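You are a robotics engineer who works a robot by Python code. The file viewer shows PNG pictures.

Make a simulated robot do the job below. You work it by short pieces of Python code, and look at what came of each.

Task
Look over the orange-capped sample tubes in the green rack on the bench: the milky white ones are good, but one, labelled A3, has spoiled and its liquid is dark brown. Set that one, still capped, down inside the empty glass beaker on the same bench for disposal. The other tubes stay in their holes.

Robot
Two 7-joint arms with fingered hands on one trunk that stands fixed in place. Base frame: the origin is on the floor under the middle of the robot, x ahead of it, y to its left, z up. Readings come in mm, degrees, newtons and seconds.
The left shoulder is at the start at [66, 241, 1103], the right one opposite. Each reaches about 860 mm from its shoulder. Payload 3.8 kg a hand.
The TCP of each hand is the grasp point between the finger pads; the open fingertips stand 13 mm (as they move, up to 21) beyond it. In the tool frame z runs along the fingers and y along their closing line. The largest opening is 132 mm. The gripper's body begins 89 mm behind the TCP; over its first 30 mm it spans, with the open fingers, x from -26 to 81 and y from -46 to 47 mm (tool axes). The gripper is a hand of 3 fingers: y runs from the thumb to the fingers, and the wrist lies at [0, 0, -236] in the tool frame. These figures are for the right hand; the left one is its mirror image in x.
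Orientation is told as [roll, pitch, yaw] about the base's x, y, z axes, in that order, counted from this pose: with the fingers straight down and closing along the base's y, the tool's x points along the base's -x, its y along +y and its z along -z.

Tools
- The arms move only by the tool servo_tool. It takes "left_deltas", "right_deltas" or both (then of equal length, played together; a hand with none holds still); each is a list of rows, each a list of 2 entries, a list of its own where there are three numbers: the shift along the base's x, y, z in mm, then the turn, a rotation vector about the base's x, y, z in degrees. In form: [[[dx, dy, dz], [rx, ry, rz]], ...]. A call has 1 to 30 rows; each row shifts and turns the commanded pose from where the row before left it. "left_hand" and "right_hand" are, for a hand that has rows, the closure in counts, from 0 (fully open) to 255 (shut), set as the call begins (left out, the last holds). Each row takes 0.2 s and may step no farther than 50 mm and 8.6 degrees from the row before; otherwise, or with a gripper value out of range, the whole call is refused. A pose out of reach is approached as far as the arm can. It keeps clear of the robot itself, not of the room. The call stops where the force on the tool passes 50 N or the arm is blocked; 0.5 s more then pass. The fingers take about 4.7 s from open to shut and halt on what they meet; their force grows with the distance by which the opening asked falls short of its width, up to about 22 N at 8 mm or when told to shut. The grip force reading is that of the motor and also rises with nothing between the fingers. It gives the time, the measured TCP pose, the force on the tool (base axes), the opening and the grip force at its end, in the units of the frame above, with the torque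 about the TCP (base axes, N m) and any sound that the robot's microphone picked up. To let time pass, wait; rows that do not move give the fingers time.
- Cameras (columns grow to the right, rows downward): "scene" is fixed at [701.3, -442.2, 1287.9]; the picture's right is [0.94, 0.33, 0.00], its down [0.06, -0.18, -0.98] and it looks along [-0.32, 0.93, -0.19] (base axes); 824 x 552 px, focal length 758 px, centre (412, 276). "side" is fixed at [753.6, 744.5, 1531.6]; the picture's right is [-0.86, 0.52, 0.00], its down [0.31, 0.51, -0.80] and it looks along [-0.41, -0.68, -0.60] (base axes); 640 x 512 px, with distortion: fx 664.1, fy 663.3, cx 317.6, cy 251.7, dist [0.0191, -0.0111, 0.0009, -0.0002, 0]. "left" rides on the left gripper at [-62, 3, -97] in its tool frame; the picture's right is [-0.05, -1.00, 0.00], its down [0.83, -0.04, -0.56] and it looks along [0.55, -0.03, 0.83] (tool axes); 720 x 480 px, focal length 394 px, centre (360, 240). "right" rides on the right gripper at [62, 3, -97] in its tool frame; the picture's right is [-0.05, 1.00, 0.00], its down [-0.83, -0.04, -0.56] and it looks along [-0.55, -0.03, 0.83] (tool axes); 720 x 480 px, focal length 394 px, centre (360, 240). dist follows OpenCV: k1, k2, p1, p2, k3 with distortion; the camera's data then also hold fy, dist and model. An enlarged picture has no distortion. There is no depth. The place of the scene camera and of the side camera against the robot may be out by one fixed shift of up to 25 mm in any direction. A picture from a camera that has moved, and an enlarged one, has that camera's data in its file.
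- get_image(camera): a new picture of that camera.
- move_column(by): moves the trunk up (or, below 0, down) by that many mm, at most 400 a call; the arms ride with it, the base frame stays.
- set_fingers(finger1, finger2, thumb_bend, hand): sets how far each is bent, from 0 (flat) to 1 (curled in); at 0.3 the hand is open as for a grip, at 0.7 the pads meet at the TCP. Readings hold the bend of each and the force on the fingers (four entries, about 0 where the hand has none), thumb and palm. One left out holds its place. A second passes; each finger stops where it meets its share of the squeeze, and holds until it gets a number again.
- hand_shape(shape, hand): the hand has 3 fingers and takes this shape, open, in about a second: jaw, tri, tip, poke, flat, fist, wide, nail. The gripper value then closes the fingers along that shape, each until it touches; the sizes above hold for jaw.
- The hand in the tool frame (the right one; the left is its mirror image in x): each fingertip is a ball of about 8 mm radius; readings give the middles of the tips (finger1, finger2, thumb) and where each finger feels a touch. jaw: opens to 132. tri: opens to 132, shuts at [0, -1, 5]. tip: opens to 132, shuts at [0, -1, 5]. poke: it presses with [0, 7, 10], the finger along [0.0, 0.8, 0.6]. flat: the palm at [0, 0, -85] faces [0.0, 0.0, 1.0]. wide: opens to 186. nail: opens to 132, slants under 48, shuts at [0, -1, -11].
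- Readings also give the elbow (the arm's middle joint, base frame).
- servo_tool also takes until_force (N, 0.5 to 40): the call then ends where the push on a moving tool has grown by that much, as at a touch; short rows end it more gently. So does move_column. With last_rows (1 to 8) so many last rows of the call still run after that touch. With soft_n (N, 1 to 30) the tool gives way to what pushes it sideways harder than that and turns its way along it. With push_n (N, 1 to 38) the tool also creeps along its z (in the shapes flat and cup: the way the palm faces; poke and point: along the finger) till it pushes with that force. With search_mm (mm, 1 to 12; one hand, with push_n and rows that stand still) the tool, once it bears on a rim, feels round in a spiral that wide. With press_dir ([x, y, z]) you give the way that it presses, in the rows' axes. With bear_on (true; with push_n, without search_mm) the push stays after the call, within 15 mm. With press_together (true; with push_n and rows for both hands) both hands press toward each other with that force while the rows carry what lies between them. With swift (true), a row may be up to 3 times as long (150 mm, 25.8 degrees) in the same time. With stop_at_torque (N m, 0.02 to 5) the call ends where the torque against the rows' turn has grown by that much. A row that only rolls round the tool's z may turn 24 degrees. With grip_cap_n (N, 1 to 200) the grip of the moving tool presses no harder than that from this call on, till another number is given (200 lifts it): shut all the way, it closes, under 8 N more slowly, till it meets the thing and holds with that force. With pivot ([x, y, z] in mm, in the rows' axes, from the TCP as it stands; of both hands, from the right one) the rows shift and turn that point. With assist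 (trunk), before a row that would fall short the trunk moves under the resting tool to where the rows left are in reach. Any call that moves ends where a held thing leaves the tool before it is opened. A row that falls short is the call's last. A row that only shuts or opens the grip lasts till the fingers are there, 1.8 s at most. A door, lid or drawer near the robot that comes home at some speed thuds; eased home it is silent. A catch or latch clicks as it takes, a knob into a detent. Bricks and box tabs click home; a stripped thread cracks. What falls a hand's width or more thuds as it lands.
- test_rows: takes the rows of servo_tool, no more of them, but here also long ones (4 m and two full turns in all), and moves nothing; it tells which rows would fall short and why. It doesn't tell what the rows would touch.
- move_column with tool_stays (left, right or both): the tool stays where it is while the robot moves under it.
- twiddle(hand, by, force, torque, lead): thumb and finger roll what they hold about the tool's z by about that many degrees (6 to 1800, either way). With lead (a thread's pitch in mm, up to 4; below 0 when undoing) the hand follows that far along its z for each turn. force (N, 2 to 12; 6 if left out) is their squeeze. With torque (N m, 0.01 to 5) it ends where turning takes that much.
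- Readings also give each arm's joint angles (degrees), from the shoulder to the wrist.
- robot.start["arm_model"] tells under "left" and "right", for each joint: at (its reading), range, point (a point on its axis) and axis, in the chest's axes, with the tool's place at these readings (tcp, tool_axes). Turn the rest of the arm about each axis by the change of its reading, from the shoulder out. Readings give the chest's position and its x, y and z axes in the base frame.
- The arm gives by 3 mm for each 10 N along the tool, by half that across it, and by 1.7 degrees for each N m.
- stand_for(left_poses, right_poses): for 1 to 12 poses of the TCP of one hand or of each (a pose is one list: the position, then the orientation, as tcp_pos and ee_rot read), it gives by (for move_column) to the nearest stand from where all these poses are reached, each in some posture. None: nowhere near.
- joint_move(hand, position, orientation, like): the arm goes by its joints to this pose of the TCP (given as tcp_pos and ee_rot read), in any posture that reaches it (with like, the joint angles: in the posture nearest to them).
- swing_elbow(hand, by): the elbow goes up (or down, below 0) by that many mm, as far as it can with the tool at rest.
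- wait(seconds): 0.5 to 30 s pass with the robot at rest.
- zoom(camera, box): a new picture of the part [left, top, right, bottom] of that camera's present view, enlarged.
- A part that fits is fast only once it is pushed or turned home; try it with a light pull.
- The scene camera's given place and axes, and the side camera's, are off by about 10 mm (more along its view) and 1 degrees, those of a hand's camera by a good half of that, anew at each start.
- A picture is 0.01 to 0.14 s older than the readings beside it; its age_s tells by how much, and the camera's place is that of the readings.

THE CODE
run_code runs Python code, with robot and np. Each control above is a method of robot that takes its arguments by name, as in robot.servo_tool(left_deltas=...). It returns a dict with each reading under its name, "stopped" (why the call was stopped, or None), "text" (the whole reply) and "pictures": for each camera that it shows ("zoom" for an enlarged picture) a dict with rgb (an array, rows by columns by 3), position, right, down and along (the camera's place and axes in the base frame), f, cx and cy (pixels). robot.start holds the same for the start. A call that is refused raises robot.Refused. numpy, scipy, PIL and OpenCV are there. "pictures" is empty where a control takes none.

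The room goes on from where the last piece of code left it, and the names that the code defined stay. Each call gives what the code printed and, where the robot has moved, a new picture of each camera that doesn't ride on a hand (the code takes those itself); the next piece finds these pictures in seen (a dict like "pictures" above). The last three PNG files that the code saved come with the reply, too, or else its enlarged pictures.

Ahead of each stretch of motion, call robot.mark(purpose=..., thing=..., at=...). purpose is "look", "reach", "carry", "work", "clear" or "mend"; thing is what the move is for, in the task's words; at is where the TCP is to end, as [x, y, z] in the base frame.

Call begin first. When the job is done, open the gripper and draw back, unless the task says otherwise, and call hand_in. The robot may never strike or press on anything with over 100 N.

Request:
begin()

```text
The code runs in /workdir/runs/start0.
clock: 0.0
left_tcp_pos: [286.4, 379.9, 1250.6]
left_ee_rot: [0.0, 0.0, 0.1]
left_force: [-0.3, -0.5, 0.3]
left_moment: [-0.02, 0.04, -0.03]
left_finger_gap: 131.6
left_finger_force: 0.1
left_shape: jaw
left_bend: [0.3, 0.3, 0.3]
left_finger forces: [0.1, 0.1, 0.0, 0.0, 0.0, 0.0]
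left_fingertips: [[-12.4, 73.9, 5.3], [11.9, 74.1, 4.8], [-0.2, -75.0, 4.2]]
left_joint angles: [50.8, 139.4, 4.5, 94.7, -36.8, 115.2, -68.1]
left_elbow: [39.7, 460.9, 1337.2]
right_tcp_pos: [300.2, 51.9, 1226.5]
right_ee_rot: [0.0, 0.0, -0.2]
right_force: [0.1, 0.2, -0.3]
right_moment: [0.0, -0.01, 0.01]
right_finger_gap: 131.9
right_finger_force: 0.0
right_shape: jaw
right_bend: [0.3, 0.3, 0.3]
right_finger forces: [0.0, 0.0, 0.0, 0.0, 0.0, 0.1]
right_fingertips: [[12.3, 73.6, 4.9], [-12.4, 74.0, 5.1], [-0.3, -73.9, 3.4]]
right_joint angles: [144.7, 32.1, -52.3, 86.9, 125.7, -115.2, 12.9]
right_elbow: [333.4, -208.6, 1319.5]
trunk travel left (down, up): [-409.0, 73.0]
chest position: [30.8, -0.8, 1111.3]
chest axes: [[0.9232, -0.0004, -0.3844], [0.0004, 1.0, 0.0], [0.3844, -0.0002, 0.9232]]
at 0 s; pictures: scene, side
```

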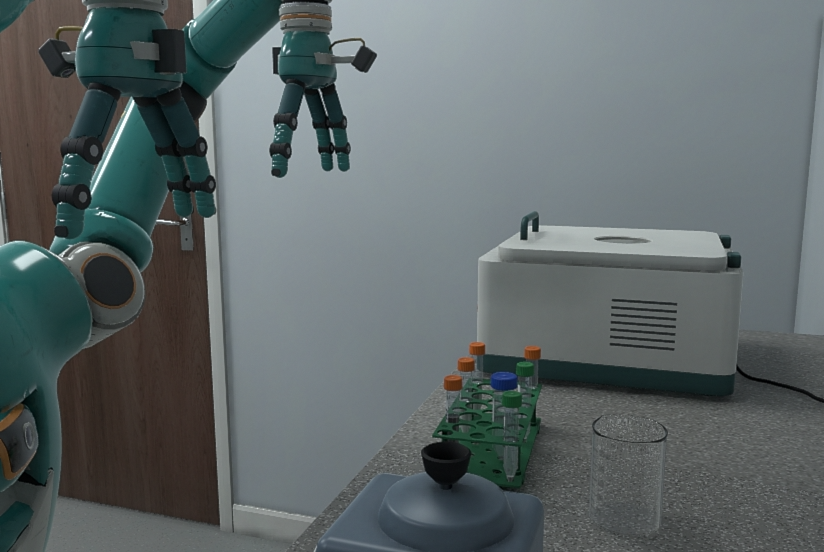

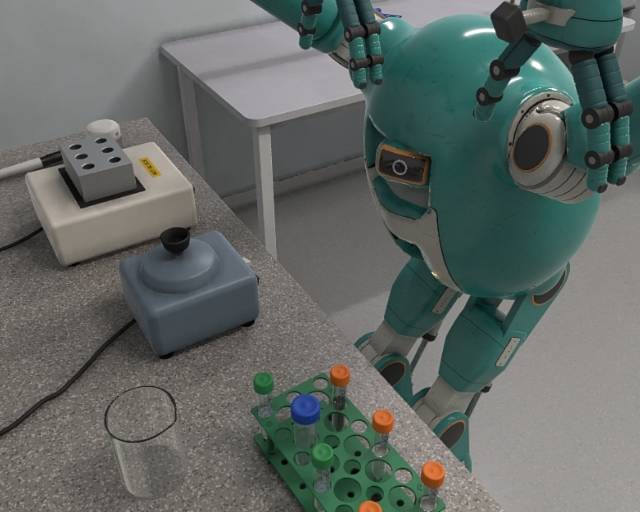

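```python
from PIL import Image
print(robot.start.keys())
r1=robot.zoom(camera="scene",box=[410,325,570,500])
r2=robot.zoom(camera="side",box=[240,350,460,512])
print(r1['text'])
print({k:v for k,v in r1['pictures']['zoom'].items() if k!='rgb'})
print({k:v for k,v in r2['pictures']['zoom'].items() if k!='rgb'})
print(robot.start['arm_model'])
```

```text
dict_keys(['stopped', 'text', 'clock', 'left_tcp_pos', 'left_ee_rot', 'left_force', 'left_moment', 'left_finger_gap', 'left_finger_force', 'left_shape', 'left_bend', 'left_finger forces', 'left_fingertips', 'left_joint angles', 'left_elbow', 'right_tcp_pos', 'right_ee_rot', 'right_force', 'right_moment', 'right_finger_gap', 'right_finger_force', 'right_shape', 'right_bend', 'right_finger forces', 'right_fingertips', 'right_joint angles', 'right_elbow', 'trunk travel left (down, up)', 'chest position', 'chest axes', 'pictures', 'arm_model'])
3.15 times; it has an f, cx and cy of its own
{'position': array([ 701.3, -442.2, 1287.9]), 'right': array([0.9439, 0.3301, 0.    ]), 'down': array([ 0.0629, -0.1799, -0.9817]), 'along': array([-0.3241,  0.9266, -0.1906]), 'f': 2391.9, 'cx': 166.0, 'cy': -154.6, 'age_s': 0.095}
{'position': array([ 753.6,  744.5, 1531.6]), 'right': array([-0.8558,  0.5172,  0.    ]), 'down': array([ 0.3111,  0.5147, -0.7989]), 'along': array([-0.4132, -0.6837, -0.6015]), 'f': 1934.5, 'cx': 225.6, 'cy': -250.0, 'age_s': 0.097}
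{'left': {'at': [50.76, 139.41, 4.47, 94.74, -36.81, 115.16, -68.11], 'range': [[-66.0, 170.0], [-23.0, 147.0], [-147.0, 147.0], [2.0, 144.0], [-164.0, 164.0], [-115.0, 115.0], [-172.0, 172.0]], 'point': [[20.0, 173.9, 0.0], [35.8, 240.7, 7.2], [-4.1, 309.2, 62.5], [-80.2, 460.8, 214.3], [-32.7, 448.9, 301.1], [91.1, 380.5, 445.9], [112.2, 380.5, 395.1]], 'axis': [[0.0, -0.9553, -0.2955], [0.6326, -0.2289, 0.7399], [0.413, -0.7085, -0.5722], [0.7025, 0.6477, -0.295], [-0.6118, 0.3377, -0.7153], [0.3446, 0.9278, 0.1434], [-0.3844, 0.0001, 0.9232]], 'slides': [False, False, False, False, False, False, False], 'tcp': [182.0, 380.5, 227.7], 'tool_axes': [[-0.9232, 0.0004, -0.3844], [0.0004, 1.0, 0.0001], [0.3844, -0.0001, -0.9232]]}, 'right': {'at': [144.72, 32.07, -52.32, 86.86, 125.71, -115.17, 12.94], 'range': [[-66.0, 170.0], [-23.0, 147.0], [-147.0, 147.0], [2.0, 144.0], [-164.0, 164.0], [-115.0, 115.0], [-172.0, 172.0]], 'point': [[20.0, -173.9, 0.0], [31.8, -232.0, 35.4], [85.8, -233.2, 115.6], [200.5, -209.8, 310.8], [184.2, -127.6, 364.9], [113.3, 51.0, 428.6], [134.5, 51.0, 377.9]], 'axis': [[0.0, -0.9553, 0.2955], [0.8164, -0.1707, -0.5518], [0.5582, -0.0123, 0.8296], [-0.7368, -0.4671, 0.4888], [-0.3503, 0.8821, 0.3149], [0.8996, 0.2233, 0.3753], [0.3849, 0.0003, -0.9229]], 'slides': [False, False, False, False, False, False, False], 'tcp': [204.3, 51.0, 210.5], 'tool_axes': [[-0.9229, 0.0006, -0.3849], [0.0005, 1.0, 0.0005], [0.3849, 0.0003, -0.9229]]}}
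at 0 s; pictures: 002_zoom.png, 003_zoom.png
```

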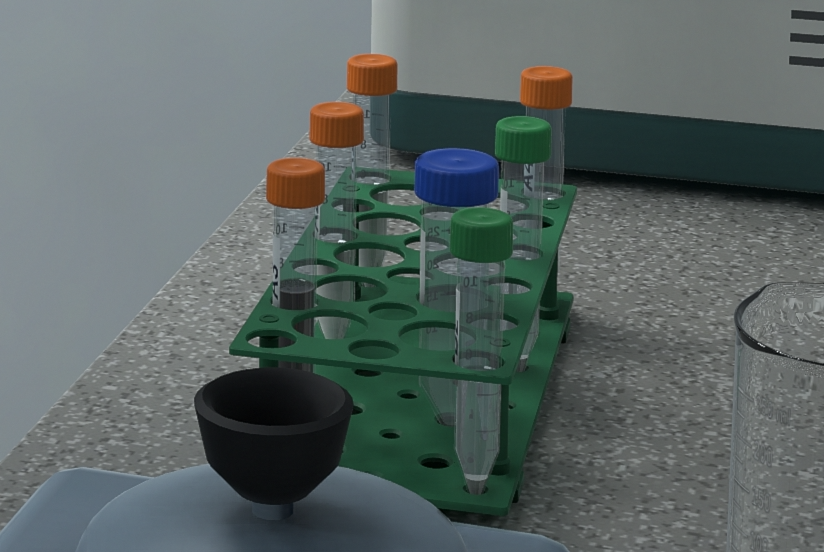

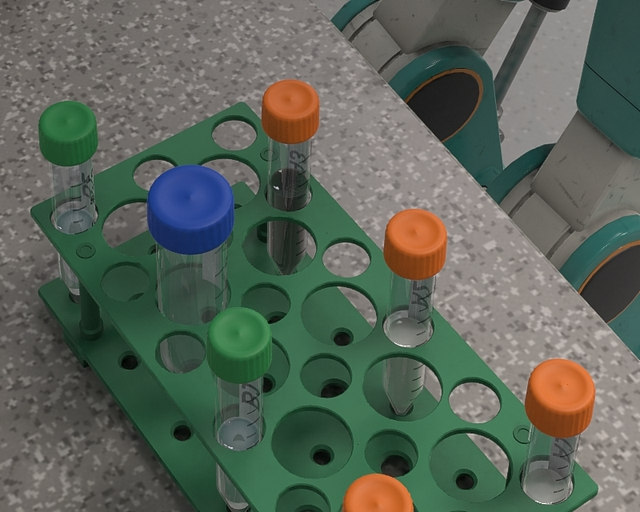

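```python
z1=robot.zoom(camera="scene",box=[410,365,510,457])['pictures']['zoom']
z2=robot.zoom(camera="side",box=[290,355,396,450])['pictures']['zoom']
pl=robot.get_image(camera="left")['pictures']['left']
pr=robot.get_image(camera="right")['pictures']['right']
Image.fromarray(z1['rgb']).save('z1.png');Image.fromarray(z2['rgb']).save('z2.png')
Image.fromarray(np.vstack([pl['rgb'],pr['rgb']])).save('h.png')
for p in (z1,z2,pl,pr): print({k:v for k,v in p.items() if k!='rgb'})
```

```text
{'position': array([ 701.3, -442.2, 1287.9]), 'right': array([0.9439, 0.3301, 0.    ]), 'down': array([ 0.0629, -0.1799, -0.9817]), 'along': array([-0.3241,  0.9266, -0.1906]), 'f': 4549.8, 'cx': 124.0, 'cy': -534.0, 'age_s': 0.095}
{'position': array([ 753.6,  744.5, 1531.6]), 'right': array([-0.8558,  0.5172,  0.    ]), 'down': array([ 0.3111,  0.5147, -0.7989]), 'along': array([-0.4132, -0.6837, -0.6015]), 'f': 3589.2, 'cx': 182.7, 'cy': -558.5, 'age_s': 0.097}
{'position': array([ 348.6,  382.9, 1348.8]), 'right': array([ 5.280e-02, -9.986e-01, -7.000e-04]), 'down': array([-0.8305, -0.0444,  0.5553]), 'along': array([-0.5545, -0.0288, -0.8316]), 'f': 394.5, 'cx': 360.0, 'cy': 240.0, 'age_s': 0.104}
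{'position': array([ 236.5,   53.5, 1323.6]), 'right': array([0.055 , 0.9985, 0.0012]), 'down': array([ 0.8294, -0.0463,  0.5567]), 'along': array([ 0.5559, -0.0296, -0.8307]), 'f': 394.5, 'cx': 360.0, 'cy': 240.0, 'age_s': 0.079}
at 0 s; pictures: z1.png, z2.png, h.png
```

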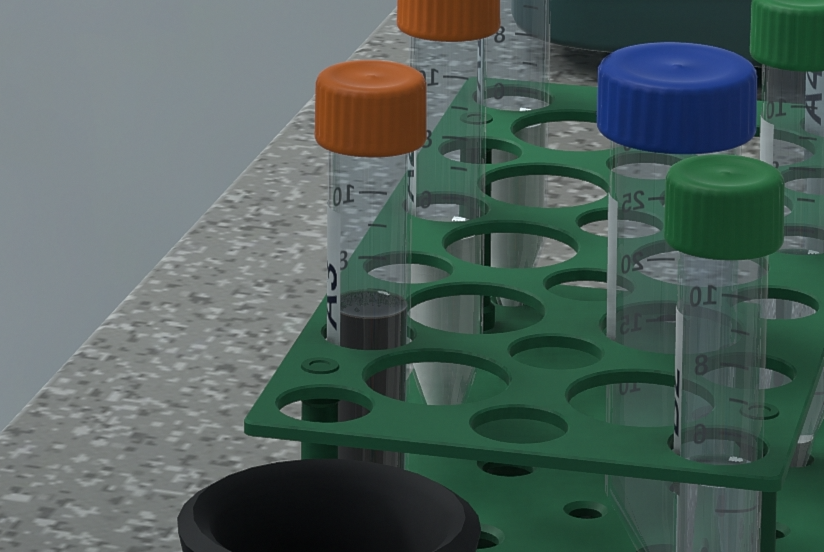

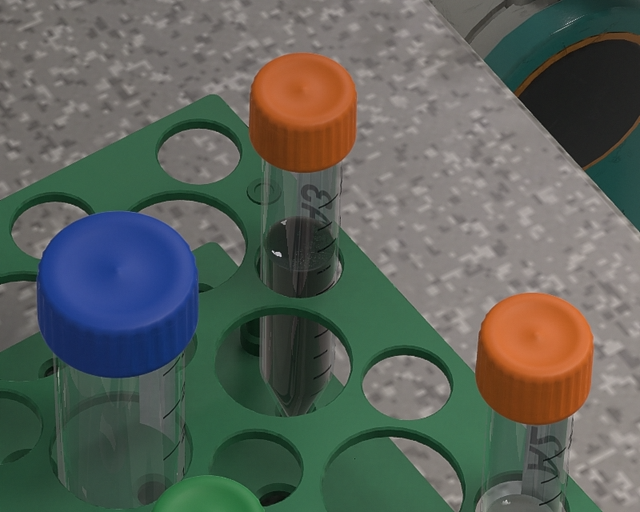

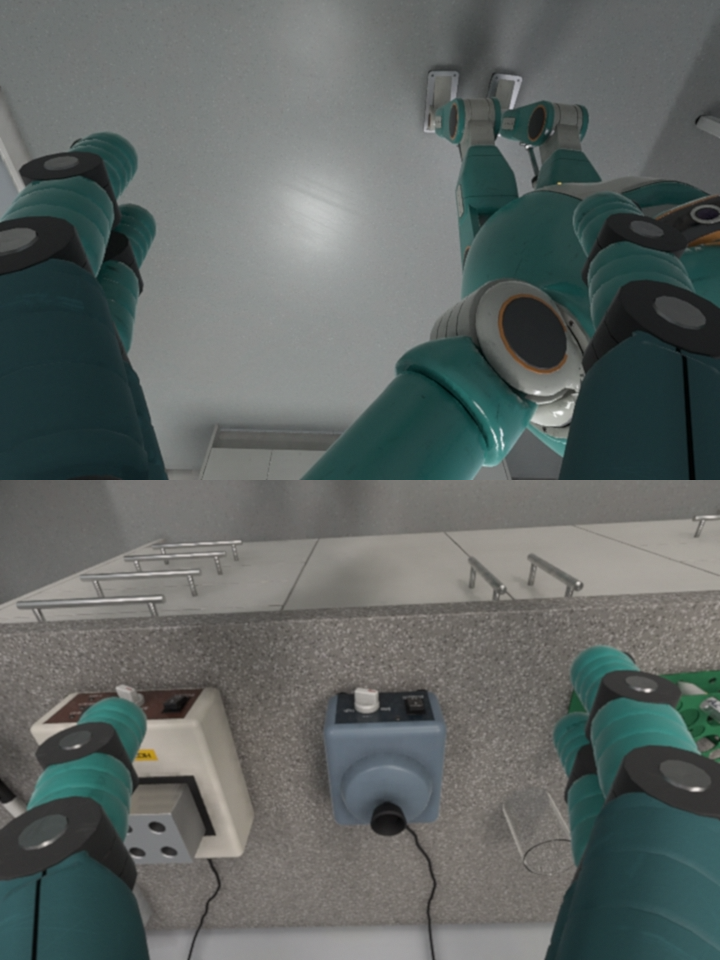

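```python
def ray(p,u,v):
    d=np.array(p['along'])+np.array(p['right'])*(u-p['cx'])/p['f']+np.array(p['down'])*(v-p['cy'])/p.get('fy',p['f'])
    return np.array(p['position'],float),d/np.linalg.norm(d)
def tri(*rays):
    A=np.zeros((3,3));b=np.zeros(3)
    for o,d in rays:
        M=np.eye(3)-np.outer(d,d);A+=M;b+=M@o
    x=np.linalg.solve(A,b)
    return x.round(1),[round(float(np.linalg.norm(np.cross(x-o,d))),1) for o,d in rays]
def proj(p,X):
    q=np.array(X,float)-p['position'];z=q@p['along']
    return np.array([p['cx']+p['f']*(q@p['right'])/z,p['cy']+p.get('fy',p['f'])*(q@p['down'])/z])
def onz(p,u,v,z):
    o,d=ray(p,u,v);return o+d*(z-o[2])/d[2]
a=r1['pictures']['zoom'];b=r2['pictures']['zoom']
print('A3',tri(ray(z1,371,76),ray(z2,303,89)))
print('blue',tri(ray(z1,677,65),ray(z2,118,267)))
print('A2',tri(ray(a,337,109),ray(b,415,231)))
print('A1',tri(ray(a,372,60),ray(b,561,384)))
print('green1',tri(ray(a,481,217),ray(b,68,119)))
print('green2',tri(ray(a,523,124),ray(b,239,332)))
print('rack corner',tri(ray(z1,246,424),ray(z2,217,94)))
print('rack corner2',tri(ray(a,511,377),ray(b,31,209)))
b1=robot.zoom(camera="scene",box=[540,400,740,550])['pictures']['zoom']
b2=robot.zoom(camera="side",box=[70,370,230,510])['pictures']['zoom']
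b3=robot.zoom(camera="right",box=[470,280,650,410])['pictures']['zoom']
```

```text
A3 (array([ 479.6,  342.3, 1011.2]), [4.2, 4.2])
blue (array([ 533.5,  363.4, 1012.9]), [4.3, 4.3])
A2 (array([ 475.4,  414. , 1010.8]), [4.5, 4.5])
A1 (array([ 470.8,  486.2, 1010.2]), [4.6, 4.6])
green1 (array([ 553.4,  310.5, 1012.2]), [4.2, 4.2])
green2 (array([ 547.2,  418.5, 1011.3]), [4.8, 4.8])
rack corner (array([470.2, 294.9, 960. ]), [3.7, 3.7])
rack corner2 (array([566.8, 301. , 961.4]), [4.1, 4.1])
at 0 s; pictures: 008_zoom.png, 009_zoom.png, 010_zoom.png
```

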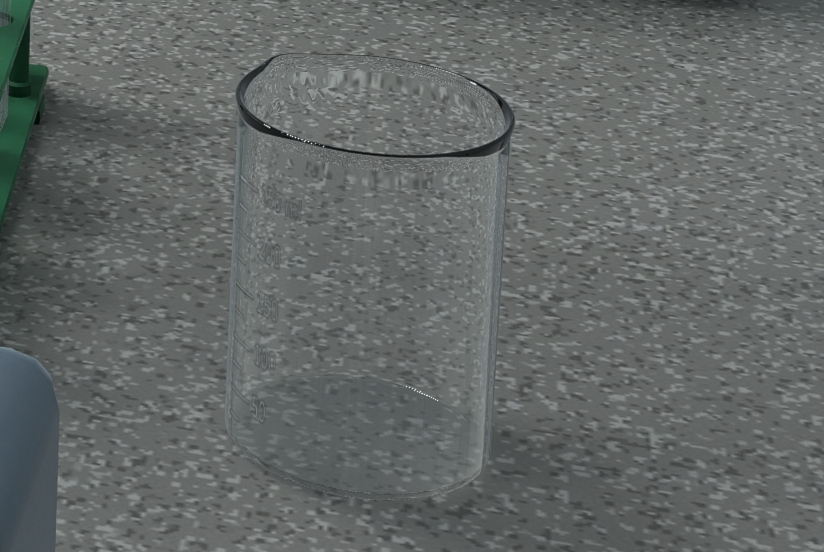

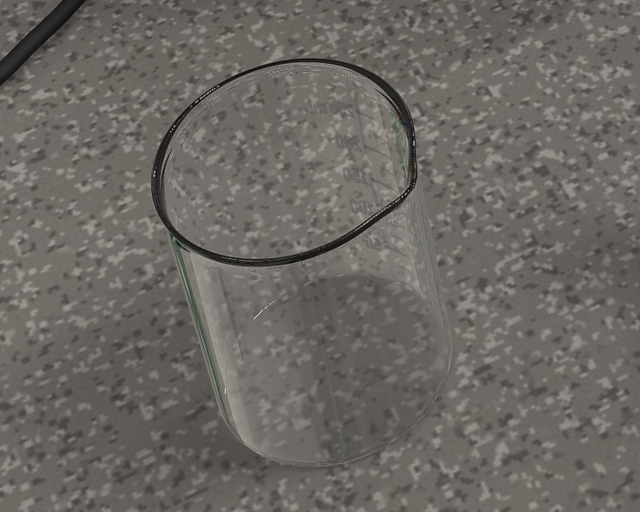

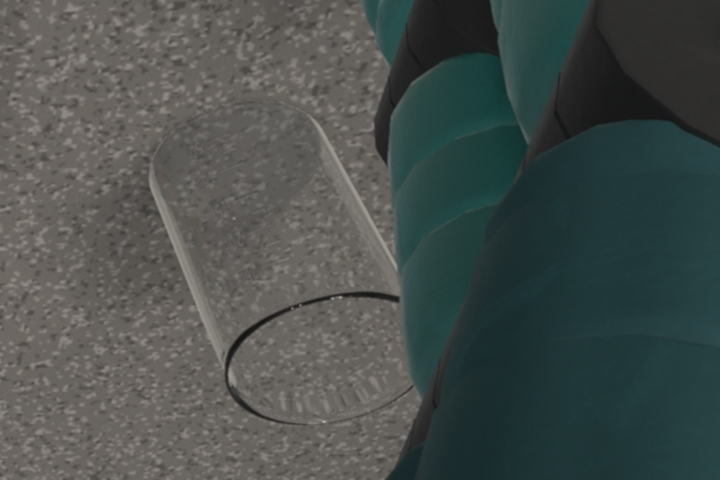

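```python
from scipy.spatial.transform import Rotation as R
from PIL import ImageDraw
print('rim',tri(ray(b1,376,105),ray(b2,283,162)))
print('bottom',tri(ray(b1,357,437),ray(b2,336,369)))
R0=np.diag([-1.,1,-1])
def toolR(rpy): return R.from_euler('xyz',rpy,degrees=True).as_matrix()@R0
S=robot.start
def tips(s,h): return [np.array(s[h+'_tcp_pos'])+toolR(s[h+'_ee_rot'])@np.array(t) for t in s[h+'_fingertips']]
TL=tips(S,'left');TR=tips(S,'right')
c1=robot.zoom(camera="scene",box=[240,100,380,194])['pictures']['zoom']
c2=robot.zoom(camera="scene",box=[40,130,230,257])['pictures']['zoom']
c3=robot.zoom(camera="side",box=[465,70,640,210])['pictures']['zoom']
c4=robot.zoom(camera="side",box=[280,5,400,101])['pictures']['zoom']
def ann(p,pts,r=8):
    im=Image.fromarray(p['rgb']).copy();d=ImageDraw.Draw(im)
    for X in pts:
        u,v=proj(p,X);rr=r*p['f']/((np.array(X)-p['position'])@p['along'])
        d.ellipse([u-rr,v-rr,u+rr,v+rr],outline=(255,0,0));print(np.round([u,v,rr],1))
    return im
ann(c1,TL).save('c1.png');ann(c2,TR).save('c2.png')
Image.fromarray(np.hstack([np.array(ann(c3,TL)),np.array(ann(c4,TR))])).save('c3.png')
```

```text
rim (array([ 676.6,  281.6, 1002.3]), [4.6, 4.6])
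bottom (array([676.3, 281.5, 907.5]), [4.2, 4.2])
[623.7 368.4  36.8]
[522.5 364.5  36.5]
[238.9 394.6  42.7]
[622.9 325.6  39.1]
[727.3 330.4  39.6]
[129.8 403.7  49.5]
[501.8 393.4  34.8]
[573.4 364.3  34.2]
[ 91.9 139.8  29.2]
[546.2 363.3  35.4]
[456.8 386.7  35.8]
[167.2 174.2  31.6]
at 0 s; pictures: c1.png, c2.png, c3.png
```

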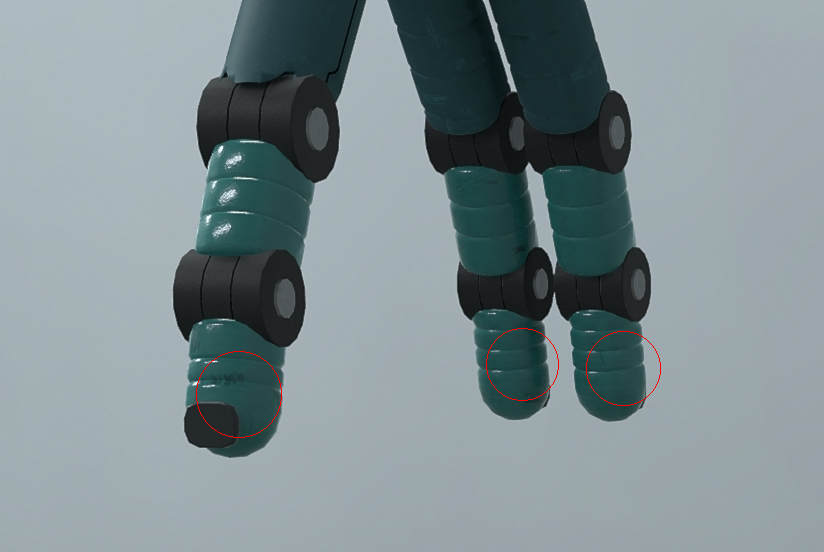

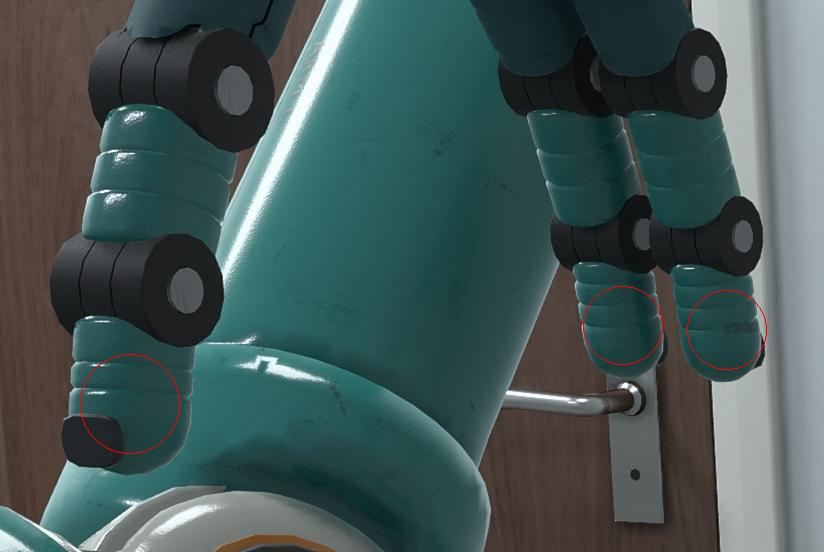

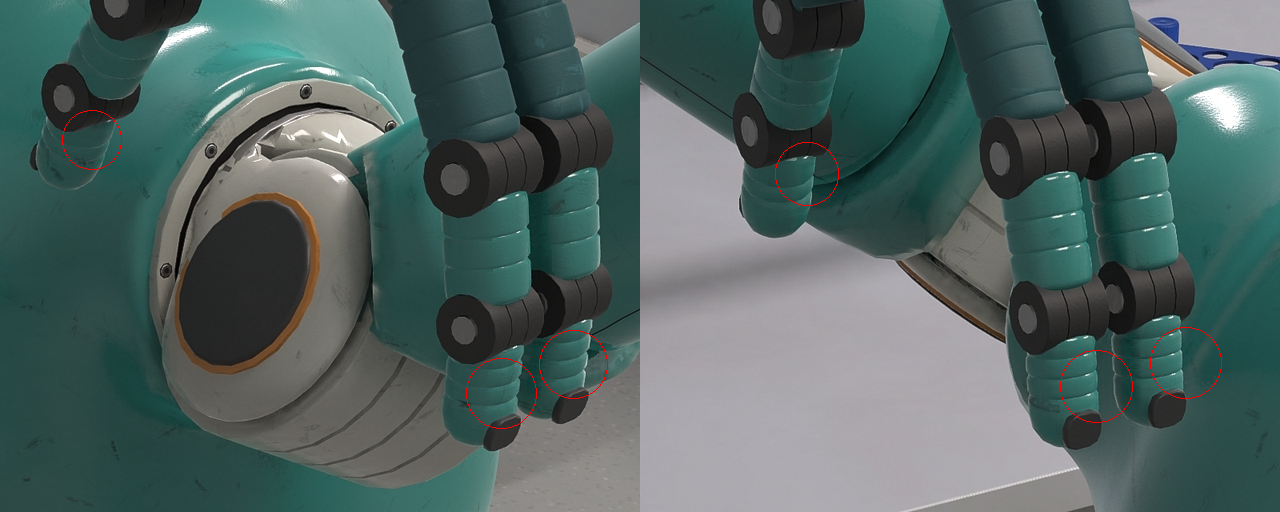

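```python
from scipy.optimize import least_squares
known=[('scene',c1,TL[0],(610,385)),('scene',c1,TL[1],(514,384)),('scene',c1,TL[2],(235,411)),
('scene',c2,TR[0],(623,338)),('scene',c2,TR[1],(720,341)),('scene',c2,TR[2],(129,418)),
('side',c3,TL[0],(481,411)),('side',c3,TL[1],(551,385)),('side',c3,TL[2],(68,160)),
('side',c4,TR[0],(508,392)),('side',c4,TR[1],(423,413)),('side',c4,TR[2],(136,203))]
pts={'A3':[('scene',z1,(371,76)),('side',z2,(303,89))],
'blue':[('scene',z1,(677,65)),('side',z2,(118,267))],
'A2':[('scene',a,(337,109)),('side',b,(415,231))],
'A1':[('scene',a,(372,60)),('side',b,(561,384))],
'g1':[('scene',a,(481,217)),('side',b,(68,119))],
'g2':[('scene',a,(523,124)),('side',b,(239,332))],
'rc1':[('scene',z1,(246,424)),('side',z2,(217,94))],
'rc2':[('scene',a,(511,377)),('side',b,(31,209))],
'rim':[('scene',b1,(376,105)),('side',b2,(283,162))],
'bot':[('scene',b1,(357,437)),('side',b2,(336,369))]}
def corr(p,c):
    q=dict(p);B=np.array([p['right'],p['down'],p['along']]).T
    B2=B@R.from_rotvec(c[3:],degrees=True).as_matrix()
    q['position']=p['position']+B@c[:3];q['right'],q['down'],q['along']=B2.T
    return q
def BA(known,pts,cams=('scene','side')):
    names=list(pts);n=len(cams)
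    x0=np.concatenate([np.zeros(6*n)]+[tri(*[ray(p,*uv) for _,p,uv in pts[k]])[0] for k in names])
    def res(x):
        C={c:x[6*i:6*i+6] for i,c in enumerate(cams)};r=[]
        for c in cams:
            r+=list(C[c]/(np.array([12,12,15,.8,.8,.8]) if c in('scene','side') else np.array([4,4,5,.45,.45,.45])))
        def e(c,p,X,uv,s):
            q=corr(p,C[c]);z=(X-q['position'])@q['along']
            return list((proj(q,X)-uv)*z/q['f']/s)
        for c,p,X,uv in known: r+=e(c,p,np.array(X),uv,1.0)
        for i,k in enumerate(names):
            for c,p,uv in pts[k]: r+=e(c,p,x[6*n+3*i:6*n+3*i+3],uv,0.5)
        return np.array(r)
    s=least_squares(res,x0);cov=np.linalg.inv(s.jac.T@s.jac);sd=np.sqrt(np.diag(cov))
    C={c:s.x[6*i:6*i+6] for i,c in enumerate(cams)}
    P={k:s.x[6*n+3*i:6*n+3*i+3] for i,k in enumerate(names)}
    print('cost',round(s.cost,1),{c:C[c].round(2) for c in C})
    for i,k in enumerate(names): print(k,P[k].round(1),sd[6*n+3*i:6*n+3*i+3].round(1))
    return C,P
C,P=BA(known,pts)
print('right cam predicted', proj(b3,P['rim']),proj(b3,P['bot']))
def size(p,X,px): return px*((X-p['position'])@p['along'])/p['f']
print('cap',size(z1,P['A3'],111),size(z2,P['A3'],106),'tube',size(z1,P['A3'],84),'rim',size(b1,P['rim'],278),'body',size(b1,P['bot'],262))
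for h in ('left','right'):
  for yaw in (0,45,90,135,180,-135,-90,-45):
    try:
        r=robot.stand_for(**{h+'_poses':[[480,342,1005,0,0,yaw],[480,342,1150,0,0,yaw],[677,282,1150,0,0,yaw],[677,282,1020,0,0,yaw]]})
        print(h,yaw,r['text'])
    except Exception as ex: print(h,yaw,ex)
```

```text
cost 5.7 {'scene': array([-7.71,  1.96,  4.62,  0.34,  0.51,  0.37]), 'side': array([ 9.18, -1.49,  6.99,  0.45, -0.11,  0.09])}
A3 [ 474.7  342.8 1016.6] [2.1 1.2 1.9]
blue [ 528.1  363.2 1017.8] [2.2 1.4 2.3]
A2 [ 471.1  414.2 1016.5] [2.1 1.2 2. ]
A1 [ 467.2  485.8 1016.3] [2.2 1.2 2.1]
g1 [ 547.4  310.2 1016.7] [2.2 1.5 2.4]
g2 [ 542.1  417.9 1016.2] [2.2 1.4 2.5]
rc1 [464.9 294.9 965.7] [2.4 1.3 2. ]
rc2 [560.4 299.9 966.2] [2.6 1.5 2.6]
rim [ 669.3  279.  1005.4] [2.5 2.  3.3]
bot [668.7 278.5 911.7] [3.1 1.8 3.5]
right cam predicted [348.00425782 353.18853978] [248.56701152 152.60319522]
cap 20.798026579884606 20.66372779293482 tube 15.739047141534297 rim 72.96639398181317 body 70.41841852868195
left 0 by: None
left 45 by: None
left 90 by: None
left 135 by: None
left 180 by: None
left -135 by: None
left -90 by: None
left -45 by: None
right 0 by: None
right 45 by: None
right 90 by: None
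right 135 by: None
right 180 by: None
right -135 by: None
right -90 by: None
right -45 by: None
at 0 s; pictures: scene, side
```

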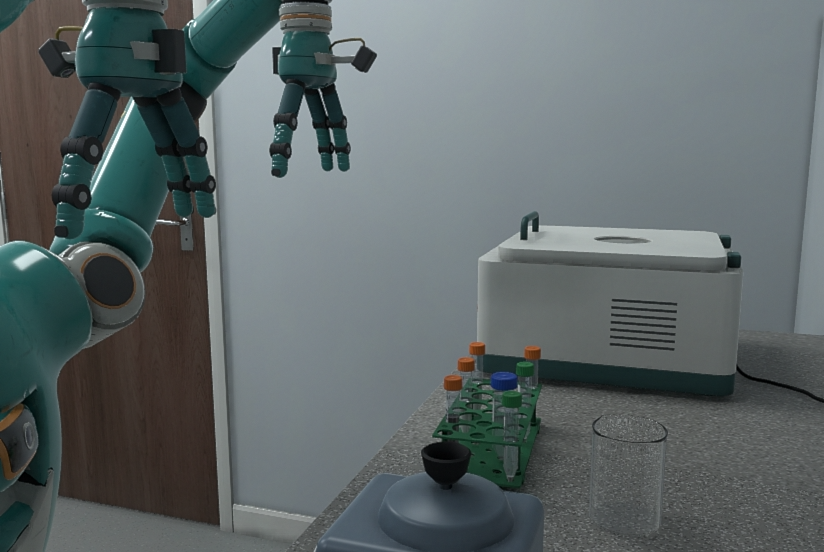

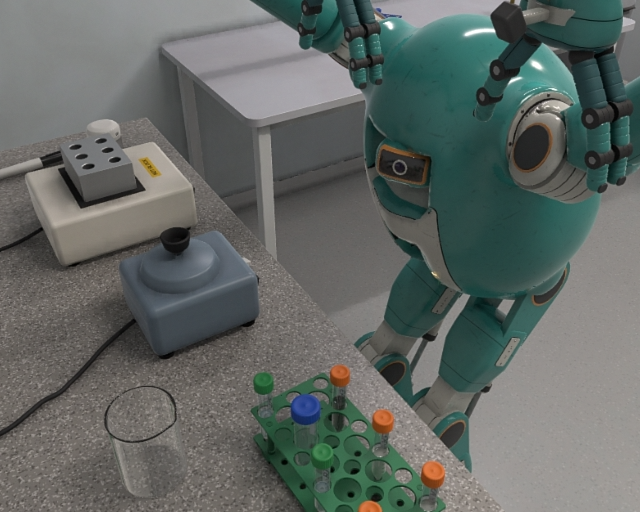

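```python
t1=robot.zoom(camera="scene",box=[465,425,570,495])['pictures']['zoom']
t2=robot.zoom(camera="side",box=[235,400,335,480])['pictures']['zoom']
for nm,p,c in (('t1',t1,'scene'),('t2',t2,'side')):
    q=corr(p,C[c]);im=Image.fromarray(p['rgb']).copy();d=ImageDraw.Draw(im)
    for z in range(905,945,5):
        u,v=proj(q,[P['g1'][0],P['g1'][1],z]);d.ellipse([u-1,v-1,u+1,v+1],fill=(255,0,0));d.text((u+50,v-5),str(z),fill=(255,255,0))
    im.save(nm+'.png')
for tilt in (0,5,8,12,16):
    rows=[[[188.3,-39.4,-180],[0,0,0]],[[0,0,-52],[0,0,0]],[[0,0,115],[0,0,0]],[[194-100*np.sin(np.radians(tilt))*.5,-64,-5],[0,-tilt,0]],[[100*np.sin(np.radians(tilt))*.5,0,-112],[0,0,0]]]
    print(tilt,robot.test_rows(left_deltas=rows)['text'])
```

```text
0 left hand would fall short: row 4, 5 (row 4: joint 2 at its end (1 is at the shoulder); short by 142.0 mm and 0.0 degrees; another posture of the arm reaches the last pose; with assist the robot looks for a place from which the rows are in reach)
left fingertips at the last pose, as now bent (base frame): [[680.0, 351.0, 1012.0], [656.0, 351.0, 1012.0], [668.0, 202.0, 1013.0]]
5 left hand would fall short: row 4, 5 (row 4: joint 2 at its end (1 is at the shoulder); short by 131.0 mm and 3.0 degrees; another posture of the arm reaches the last pose; with assist the robot looks for a place from which the rows are in reach)
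left fingertips at the last pose, as now bent (base frame): [[681.0, 351.0, 1013.0], [657.0, 351.0, 1011.0], [668.0, 202.0, 1013.0]]
8 left hand would fall short: row 4, 5 (row 4: joint 2 at its end (1 is at the shoulder); short by 124.0 mm and 5.0 degrees; another posture of the arm reaches the last pose; with assist the robot looks for a place from which the rows are in reach)
left fingertips at the last pose, as now bent (base frame): [[681.0, 351.0, 1013.0], [657.0, 351.0, 1010.0], [669.0, 202.0, 1013.0]]
12 left hand would fall short: row 4, 5 (row 4: joint 2 at its end (1 is at the shoulder); short by 114.0 mm and 7.0 degrees; another posture of the arm reaches the last pose; with assist the robot looks for a place from which the rows are in reach)
left fingertips at the last pose, as now bent (base frame): [[681.0, 351.0, 1014.0], [657.0, 351.0, 1009.0], [669.0, 202.0, 1013.0]]
16 left hand would fall short: row 4, 5 (row 4: joint 2 at its end (1 is at the shoulder); short by 99.0 mm and 8.0 degrees; another posture of the arm reaches the last pose; with assist the robot looks for a place from which the rows are in reach)
left fingertips at the last pose, as now bent (base frame): [[681.0, 351.0, 1015.0], [658.0, 351.0, 1008.0], [669.0, 202.0, 1013.0]]
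at 0 s; pictures: scene, side, t1.png, t2.png
```

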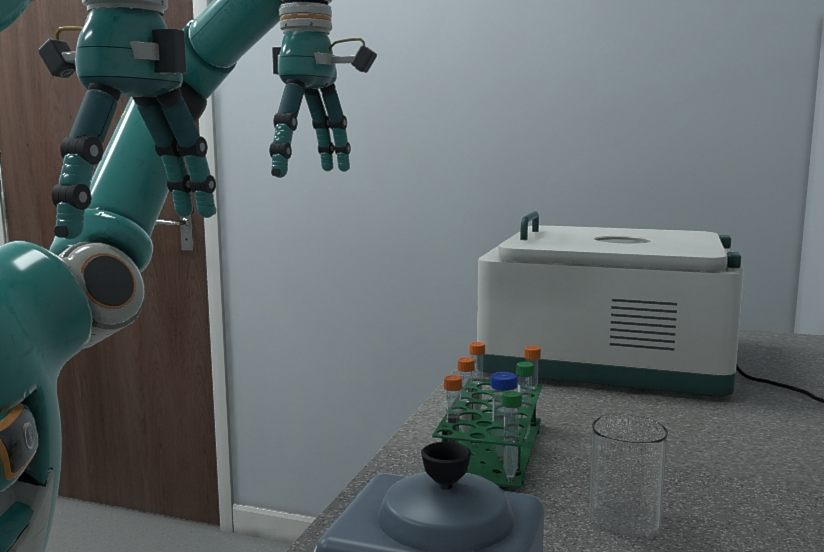

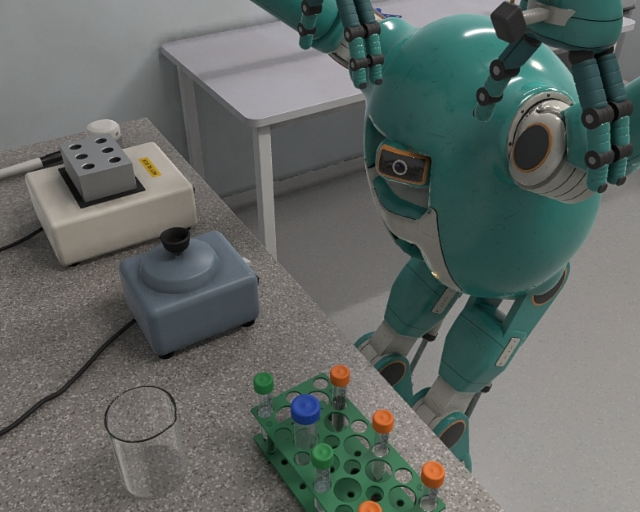

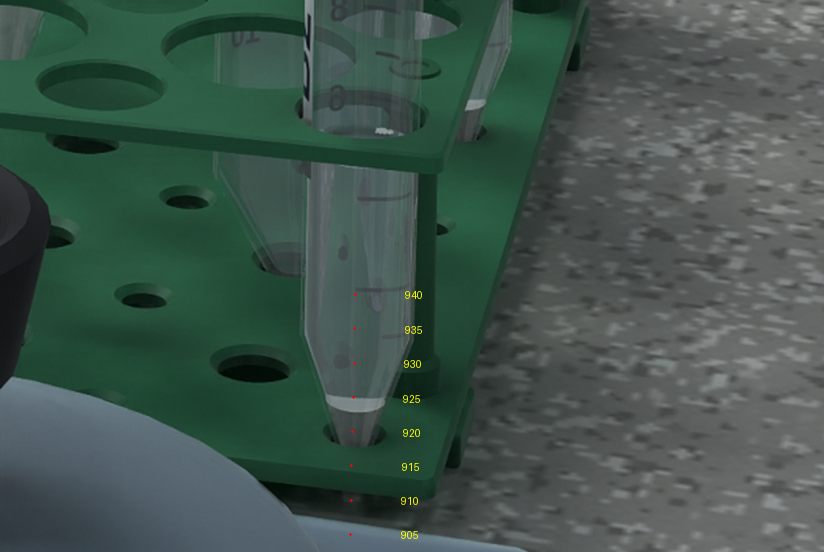

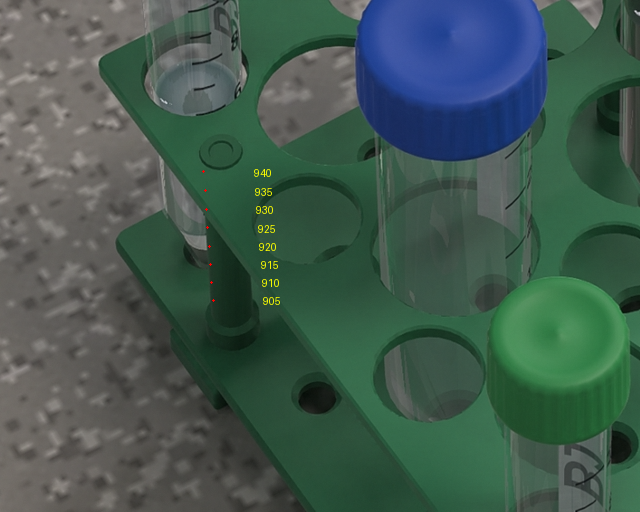

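```python
M=robot.start['arm_model']['left']
q0=np.array(M['at']);rng=np.array(M['range']);JP=np.array(M['point']);JA=np.array(M['axis']);JA/=np.linalg.norm(JA,axis=1)[:,None]
chP=np.array(S['chest position']);chR=np.array(S['chest axes']).T
def fk(q,chP=chP,chR=chR):
    Rr=np.eye(3);t=np.zeros(3);ps=[]
    for i in range(7):
        ps.append(chP+chR@(Rr@JP[i]+t))
        Ri=R.from_rotvec(JA[i]*np.radians(q[i]-q0[i])).as_matrix()
        t=t+Rr@(JP[i]-Ri@JP[i]);Rr=Rr@Ri
    return chP+chR@(Rr@np.array(M['tcp'])+t),chR@Rr@np.array(M['tool_axes']).T,np.array(ps)
print(fk(q0))
def ik(p,Rt,qs,w=0.02,wl=0.0):
    def r(q):
        x,Rq,_=fk(q)
        m=np.maximum(0,12-np.minimum(q-rng[:,0],rng[:,1]-q))
        return np.concatenate([x-p,R.from_matrix(Rq@Rt.T).as_rotvec(degrees=True)*4,w*(q-qs),wl*m])
    s=least_squares(r,np.clip(qs,rng[:,0]+.1,rng[:,1]-.1),bounds=(rng[:,0],rng[:,1]),max_nfev=60)
    return s.x,np.linalg.norm(s.fun[:6])
np.set_printoptions(suppress=True,precision=1,linewidth=160)
rs=np.random.RandomState(0)
for name,p,rpy in (('grasp',[475,341,1018],[0,0,0]),('over',[660,279,1125],[0,-12,0])):
    sol=[]
    for k in range(24):
        q,e=ik(np.array(p),toolR(rpy),rs.uniform(rng[:,0],rng[:,1]) if k else q0,w=0.01)
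        if e<1: sol.append(q)
    print(name)
    for q in sorted(sol,key=lambda q:q[0]): print(q,fk(q)[2][3])
```

```text
(array([ 286.50248,  379.58166, 1251.55184]), array([[-1.00006144e+00,  8.07720000e-04, -4.00000000e-08],
       [ 8.46160000e-04,  9.99999820e-01, -6.91200000e-05],
       [ 1.42836143e-17, -6.14400000e-05, -1.00006160e+00]]), array([[  49.33356,  173.092  , 1103.612  ],
       [  66.71452,  239.88424, 1104.18552],
       [  51.16356,  308.38914, 1170.57604],
       [  39.3206 ,  459.98922, 1339.97064],
       [ 116.53376,  448.05286, 1401.8454 ],
       [ 286.45968,  379.57438, 1487.93604],
       [ 286.41168,  379.5761 , 1432.92664]]))
grasp
[-64.6 130.1 102.8  93.2 105.8 -97.  125.9] [ 219.7  490.4 1209.9]
[-28.6 132.4  57.   93.6 119.7 -84.5 120.7] [ 205.7  470.6 1268.3]
[ -8.5 142.6  25.9  94.6 134.8 -72.9 111.8] [ 197.2  429.3 1322. ]
[ -6.7 144.8  22.1  94.7 -42.4  71.2 -70.1] [ 196.6  420.3 1329.8]
[ -5.3 147.   18.6  94.8 -39.5  69.5 -72.2] [ 196.2  410.7 1337.4]
[ -5.3 147.   18.6  94.8 -39.5  69.5 -72.2] [ 196.2  410.7 1337.4]
[  81.6   79.5  -29.1  101.7   95.9 -115.   133.1] [ 258.6  502.7 1125.9]
[ 81.6  79.5 -29.1 101.6 -84.1 115.  -47. ] [ 258.7  502.7 1125.9]
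[ 81.6  79.5 -29.1 101.6 -84.1 115.  -47. ] [ 258.7  502.7 1125.9]
[100.9  88.8 -58.2 102.6 -75.7 101.7 -49.4] [ 236.2  507.9 1186.7]
[109.3  90.3 -69.2 102.8 -73.6  98.2 -50.3] [ 231.   506.4 1203.6]
[115.8  91.  -77.6 103.  -72.3  95.8 -51.1] [ 227.7  504.5 1215.1]
[ 118.6   -6.    81.2  103.    85.7  115.  -163.1] [ 368.5   92.5 1126.6]
[ 118.6   -6.    81.2  103.    85.7  115.  -163.1] [ 368.5   92.5 1126.6]
[ 118.7   -6.1   81.3  103.   -94.3 -115.    16.9] [ 368.4   92.4 1126.6]
[ 118.7   -6.1   81.3  103.   -94.3 -115.    16.9] [ 368.4   92.4 1126.6]
[ 118.7   -6.1   81.3  103.   -94.3 -115.    16.9] [ 368.4   92.4 1126.6]
[120.7  91.2 -83.9 103.  -71.3  94.1 -51.6] [ 225.4  502.9 1223.5]
[ 139.6   -4.4  107.9  102.9   71.7   93.2 -158.6] [ 340.6   75.1 1228.4]
over
[ 113.6   50.2  -36.5   51.2 -115.5  115.   -70.1] [ 372.6  347.4 1188.8]
[ 113.6   50.2  -36.5   51.2 -115.5  115.   -70.1] [ 372.6  347.4 1188.8]
[ 115.7   52.4  -43.9   51.4   71.1 -112.1  111.2] [ 367.6  353.9 1199. ]
[ 124.4   10.9   68.5   51.7  -64.  -115.    60.8] [ 386.7  168.1 1192. ]
[ 124.4   10.9   68.5   51.7  -64.  -115.    60.8] [ 386.7  168.1 1192. ]
[ 124.4   10.9   68.5   51.7  -64.  -115.    60.8] [ 386.7  168.1 1192. ]
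[131.4  58.7 -85.3  51.8 -78.   96.4 -67.8] [ 341.   363.6 1258.9]
[ 135.3    9.1   94.6   51.8  -89.  -102.9   57.7] [ 368.9  149.1 1237.6]
[ 136.9    9.3   98.4   51.8  -92.4 -101.    57.8] [ 366.   148.3 1244.6]
[ 145.7   56.  -120.5   51.6  127.   -84.4  106.7] [ 322.7  342.2 1306.5]
[ 146.6   55.5 -123.    51.6  128.9  -83.7  106.1] [ 321.6  339.7 1309.5]
[ 152.6   50.7 -141.8   51.3  144.7  -78.4  100.5] [ 315.1  316.  1330.2]
at 0 s; pictures: none, as the robot has not moved
```

```python
hov=np.array([474.5,341,1130])
path=[(hov,0),(np.array([474.5,341,1018]),0),(np.array([474.5,341,1140]),0),(np.array([645,279,1130]),-13),(np.array([669,279,1015]),-13)]
for j3 in (-40,-55,-70,-85):
    q,e=ik(hov,toolR([0,0,0]),np.array([60-j3*.75,105,j3,92,-65,100,-55]),w=0.01)
    print(j3,q,round(e,2),fk(q)[2][3])
    print('  way',[fk(q0+(q-q0)*s)[0].round().tolist() for s in (.25,.5,.75)])
    for (p0,t0),(p1,t1_) in zip(path[:-1],path[1:]):
        for s in np.linspace(0,1,7)[1:]:
            q,e=ik(p0+(p1-p0)*s,toolR([0,t0+(t1_-t0)*s,0]),q,w=0.05)
        print('    ',q,round(e,2))
```

```text
-40 [120.3  85.4 -63.7  90.7 -70.6 115.  -51.4] 0.0 [ 249.5  484.8 1231.7]
  way [[312.0, 433.0, 1210.0], [363.0, 438.0, 1161.0], [422.0, 401.0, 1131.0]]
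     [108.   90.2 -67.6 102.9 -73.9  98.7 -50.2] 0.0
     [124.5  85.4 -67.8  89.4 -69.6 115.  -52.2] 0.02
     [125.8  61.7 -71.8  59.4 -86.  101.  -63.3] 0.01
     [114.3  61.9 -73.4  65.1 -88.1  88.6 -60.8] 0.0
-55 [120.3  85.4 -63.7  90.7 -70.6 115.  -51.4] 0.0 [ 249.5  484.8 1231.7]
  way [[312.0, 433.0, 1210.0], [363.0, 438.0, 1161.0], [422.0, 401.0, 1131.0]]
     [108.   90.2 -67.6 102.9 -73.9  98.7 -50.2] 0.0
     [124.5  85.4 -67.8  89.4 -69.6 115.  -52.2] 0.02
     [125.8  61.7 -71.8  59.4 -86.  101.  -63.3] 0.01
     [114.3  61.9 -73.4  65.1 -88.1  88.6 -60.8] 0.0
-70 [124.2  86.2 -69.3  90.8 -69.3 113.2 -52.1] 0.0 [ 244.7  484.5 1239.8]
  way [[313.0, 434.0, 1209.0], [364.0, 438.0, 1159.0], [423.0, 399.0, 1129.0]]
     [112.6  90.8 -73.5 103.  -72.9  97.  -50.7] 0.0
     [125.4  85.5 -69.2  89.4 -69.3 114.5 -52.4] 0.01
     [126.3  61.9 -72.9  59.4 -85.3 100.5 -63.3] 0.01
     [114.9  62.1 -74.6  65.1 -87.4  88.1 -60.8] 0.0
-85 [133.4  87.1 -82.   91.  -66.7 109.3 -53.8] 0.0 [ 234.9  482.7 1256.9]
  way [[313.0, 435.0, 1206.0], [367.0, 435.0, 1154.0], [427.0, 393.0, 1125.0]]
     [122.8  91.4 -86.5 103.1 -70.9  93.4 -51.8] 0.0
     [134.4  86.5 -81.8  89.5 -66.5 110.7 -54.1] 0.01
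     [131.4  62.7 -83.6  59.4 -78.6  96.3 -63.9] 0.01
     [120.4  62.8 -85.5  65.2 -80.9  83.5 -61.3] 0.0
at 0 s; pictures: none, as the robot has not moved
```

```python
def rows_from(points,start):
    out=[];p=np.array(start[0],float);Rp=toolR(start[1])
    for x,rpy in points:
        Rn=toolR(rpy);out.append([(np.array(x)-p).tolist(),R.from_matrix(Rn@Rp.T).as_rotvec(degrees=True).tolist()]);p=np.array(x,float);Rp=Rn
    return out
st=(S['left_tcp_pos'],S['left_ee_rot'])
rest=[([474.5,341,1060],[0,0,0]),([474.5,341,1018],[0,0,0]),([474.5,341,1135],[0,0,0]),([645,279,1130],[0,-13,0]),([669,279,1015],[0,-13,0])]
for via in ([[313,435,1206],[367,435,1154],[427,393,1115]],[[330,410,1190],[400,390,1120]],[[330,380,1150]],[[400,370,1230]],[[330,340,1180]],[[320,470,1180],[400,450,1120]]):
    print(via,robot.test_rows(left_deltas=rows_from([(v,[0,0,0]) for v in via]+rest,st))['text'].split('\n')[0])
```

```text
[[313, 435, 1206], [367, 435, 1154], [427, 393, 1115]] left hand would fall short: row 7, 8 (row 7: joint 2 at its end (1 is at the shoulder); short by 92.0 mm and 6.0 degrees; another posture of the arm reaches the last pose; with assist the robot looks for a place from which the rows are in reach)
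[[330, 410, 1190], [400, 390, 1120]] left hand would fall short: row 6, 7 (row 6: joint 2 at its end (1 is at the shoulder); short by 91.0 mm and 6.0 degrees; another posture of the arm reaches the last pose; with assist the robot looks for a place from which the rows are in reach)
[[330, 380, 1150]] left hand would fall short: row 5, 6 (row 5: joint 2 at its end (1 is at the shoulder); short by 94.0 mm and 6.0 degrees; another posture of the arm reaches the last pose; with assist the robot looks for a place from which the rows are in reach)
[[400, 370, 1230]] left hand would fall short: row 5, 6 (row 5: joint 2 at its end (1 is at the shoulder); short by 94.0 mm and 6.0 degrees; another posture of the arm reaches the last pose; with assist the robot looks for a place from which the rows are in reach)
[[330, 340, 1180]] left hand would fall short: row 5, 6 (row 5: joint 2 at its end (1 is at the shoulder); short by 95.0 mm and 6.0 degrees; another posture of the arm reaches the last pose; with assist the robot looks for a place from which the rows are in reach)
[[320, 470, 1180], [400, 450, 1120]] left hand would fall short: row 6, 7 (row 6: joint 2 at its end (1 is at the shoulder); short by 93.0 mm and 6.0 degrees; another posture of the arm reaches the last pose; with assist the robot looks for a place from which the rows are in reach)
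at 0 s; pictures: scene, side
```

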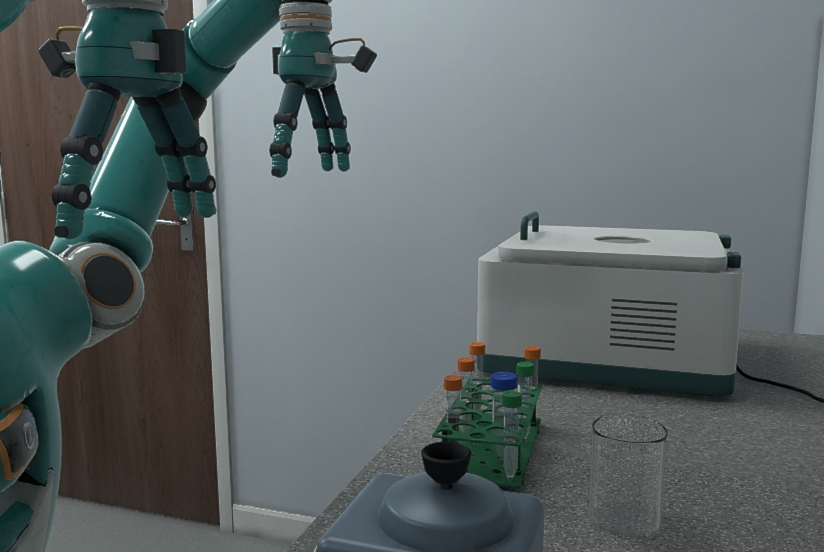

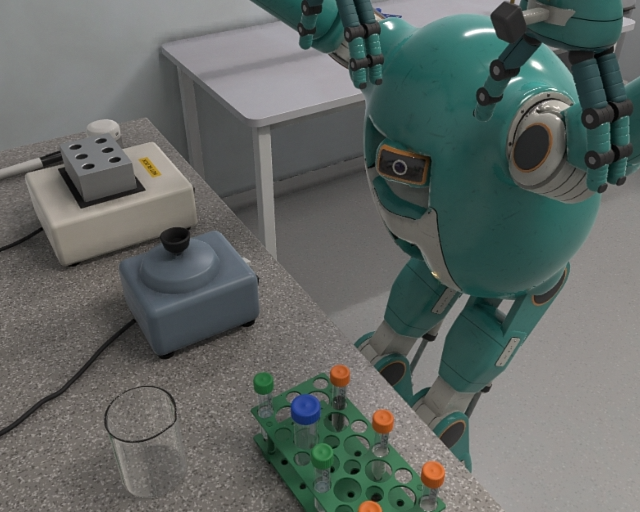

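```python
print('centrifuge corner',onz(corr(seen['scene'],C['scene']),735,396,911))
robot.mark(purpose="reach",thing="spoiled tube A3",at=[474.5,341,1019])
r=robot.joint_move(hand="left",position=[474.5,341,1130],orientation=[0,0,0],like=[133.4,87.1,-82,91,-66.7,109.3,-53.8])
print(r['text']);s1=r
h1=robot.get_image(camera="left")['pictures']['left']
ann(h1,[P[k] for k in ('A3','A2','blue','g1')],r=3).save('h1.png')
st=(r['left_tcp_pos'],r['left_ee_rot'])
print(robot.test_rows(left_deltas=rows_from(rest,st))['text'])
```

```text
centrifuge corner [797.8 695.2 911. ]
clock: 3.5
left_tcp_pos: [475.9, 340.8, 1131.4]
left_ee_rot: [-0.3, 0.0, -0.1]
left_force: [0.0, -1.3, -0.4]
left_moment: [-0.05, -0.04, -0.01]
left_finger_gap: 131.6
left_finger_force: 0.0
left_shape: jaw
left_bend: [0.3, 0.3, 0.3]
left_finger forces: [0.0, 0.1, 0.1, 0.0, 0.0, 0.0]
left_fingertips: [[-12.4, 73.9, 5.3], [11.9, 74.1, 4.8], [-0.2, -75.0, 4.2]]
left_joint angles: [134.3, 87.0, -82.8, 90.7, -66.3, 109.2, -54.0]
left_elbow: [236.5, 486.1, 1258.3]
right_tcp_pos: [300.1, 52.0, 1226.6]
right_ee_rot: [0.0, 0.0, -0.2]
right_force: [0.1, 0.2, -0.7]
right_moment: [0.01, -0.01, 0.0]
right_finger_gap: 131.9
right_finger_force: 0.1
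right_shape: jaw
right_bend: [0.3, 0.3, 0.3]
right_finger forces: [0.1, 0.1, 0.0, 0.0, 0.0, 0.0]
right_fingertips: [[12.3, 73.6, 4.9], [-12.4, 74.0, 5.1], [-0.3, -73.9, 3.4]]
right_joint angles: [144.9, 32.1, -52.3, 86.7, 125.8, -115.3, 13.0]
right_elbow: [333.4, -208.6, 1319.5]
trunk travel left (down, up): [-409.0, 73.0]
chest position: [30.6, -0.5, 1109.4]
chest axes: [[0.9224, 0.0, -0.3863], [0.0, 1.0, -0.0001], [0.3863, 0.0001, 0.9224]]
[354.7 117.5   5.6]
[220.7 117.6   5.6]
[314.7  -1.6   6.6]
[436.9 -46.9   6.9]
every row is in reach
left fingertips at the last pose, as now bent (base frame): [[680.0, 353.0, 1012.0], [657.0, 353.0, 1006.0], [669.0, 204.0, 1009.0]]
at 4 s; pictures: scene, side, h1.png
```

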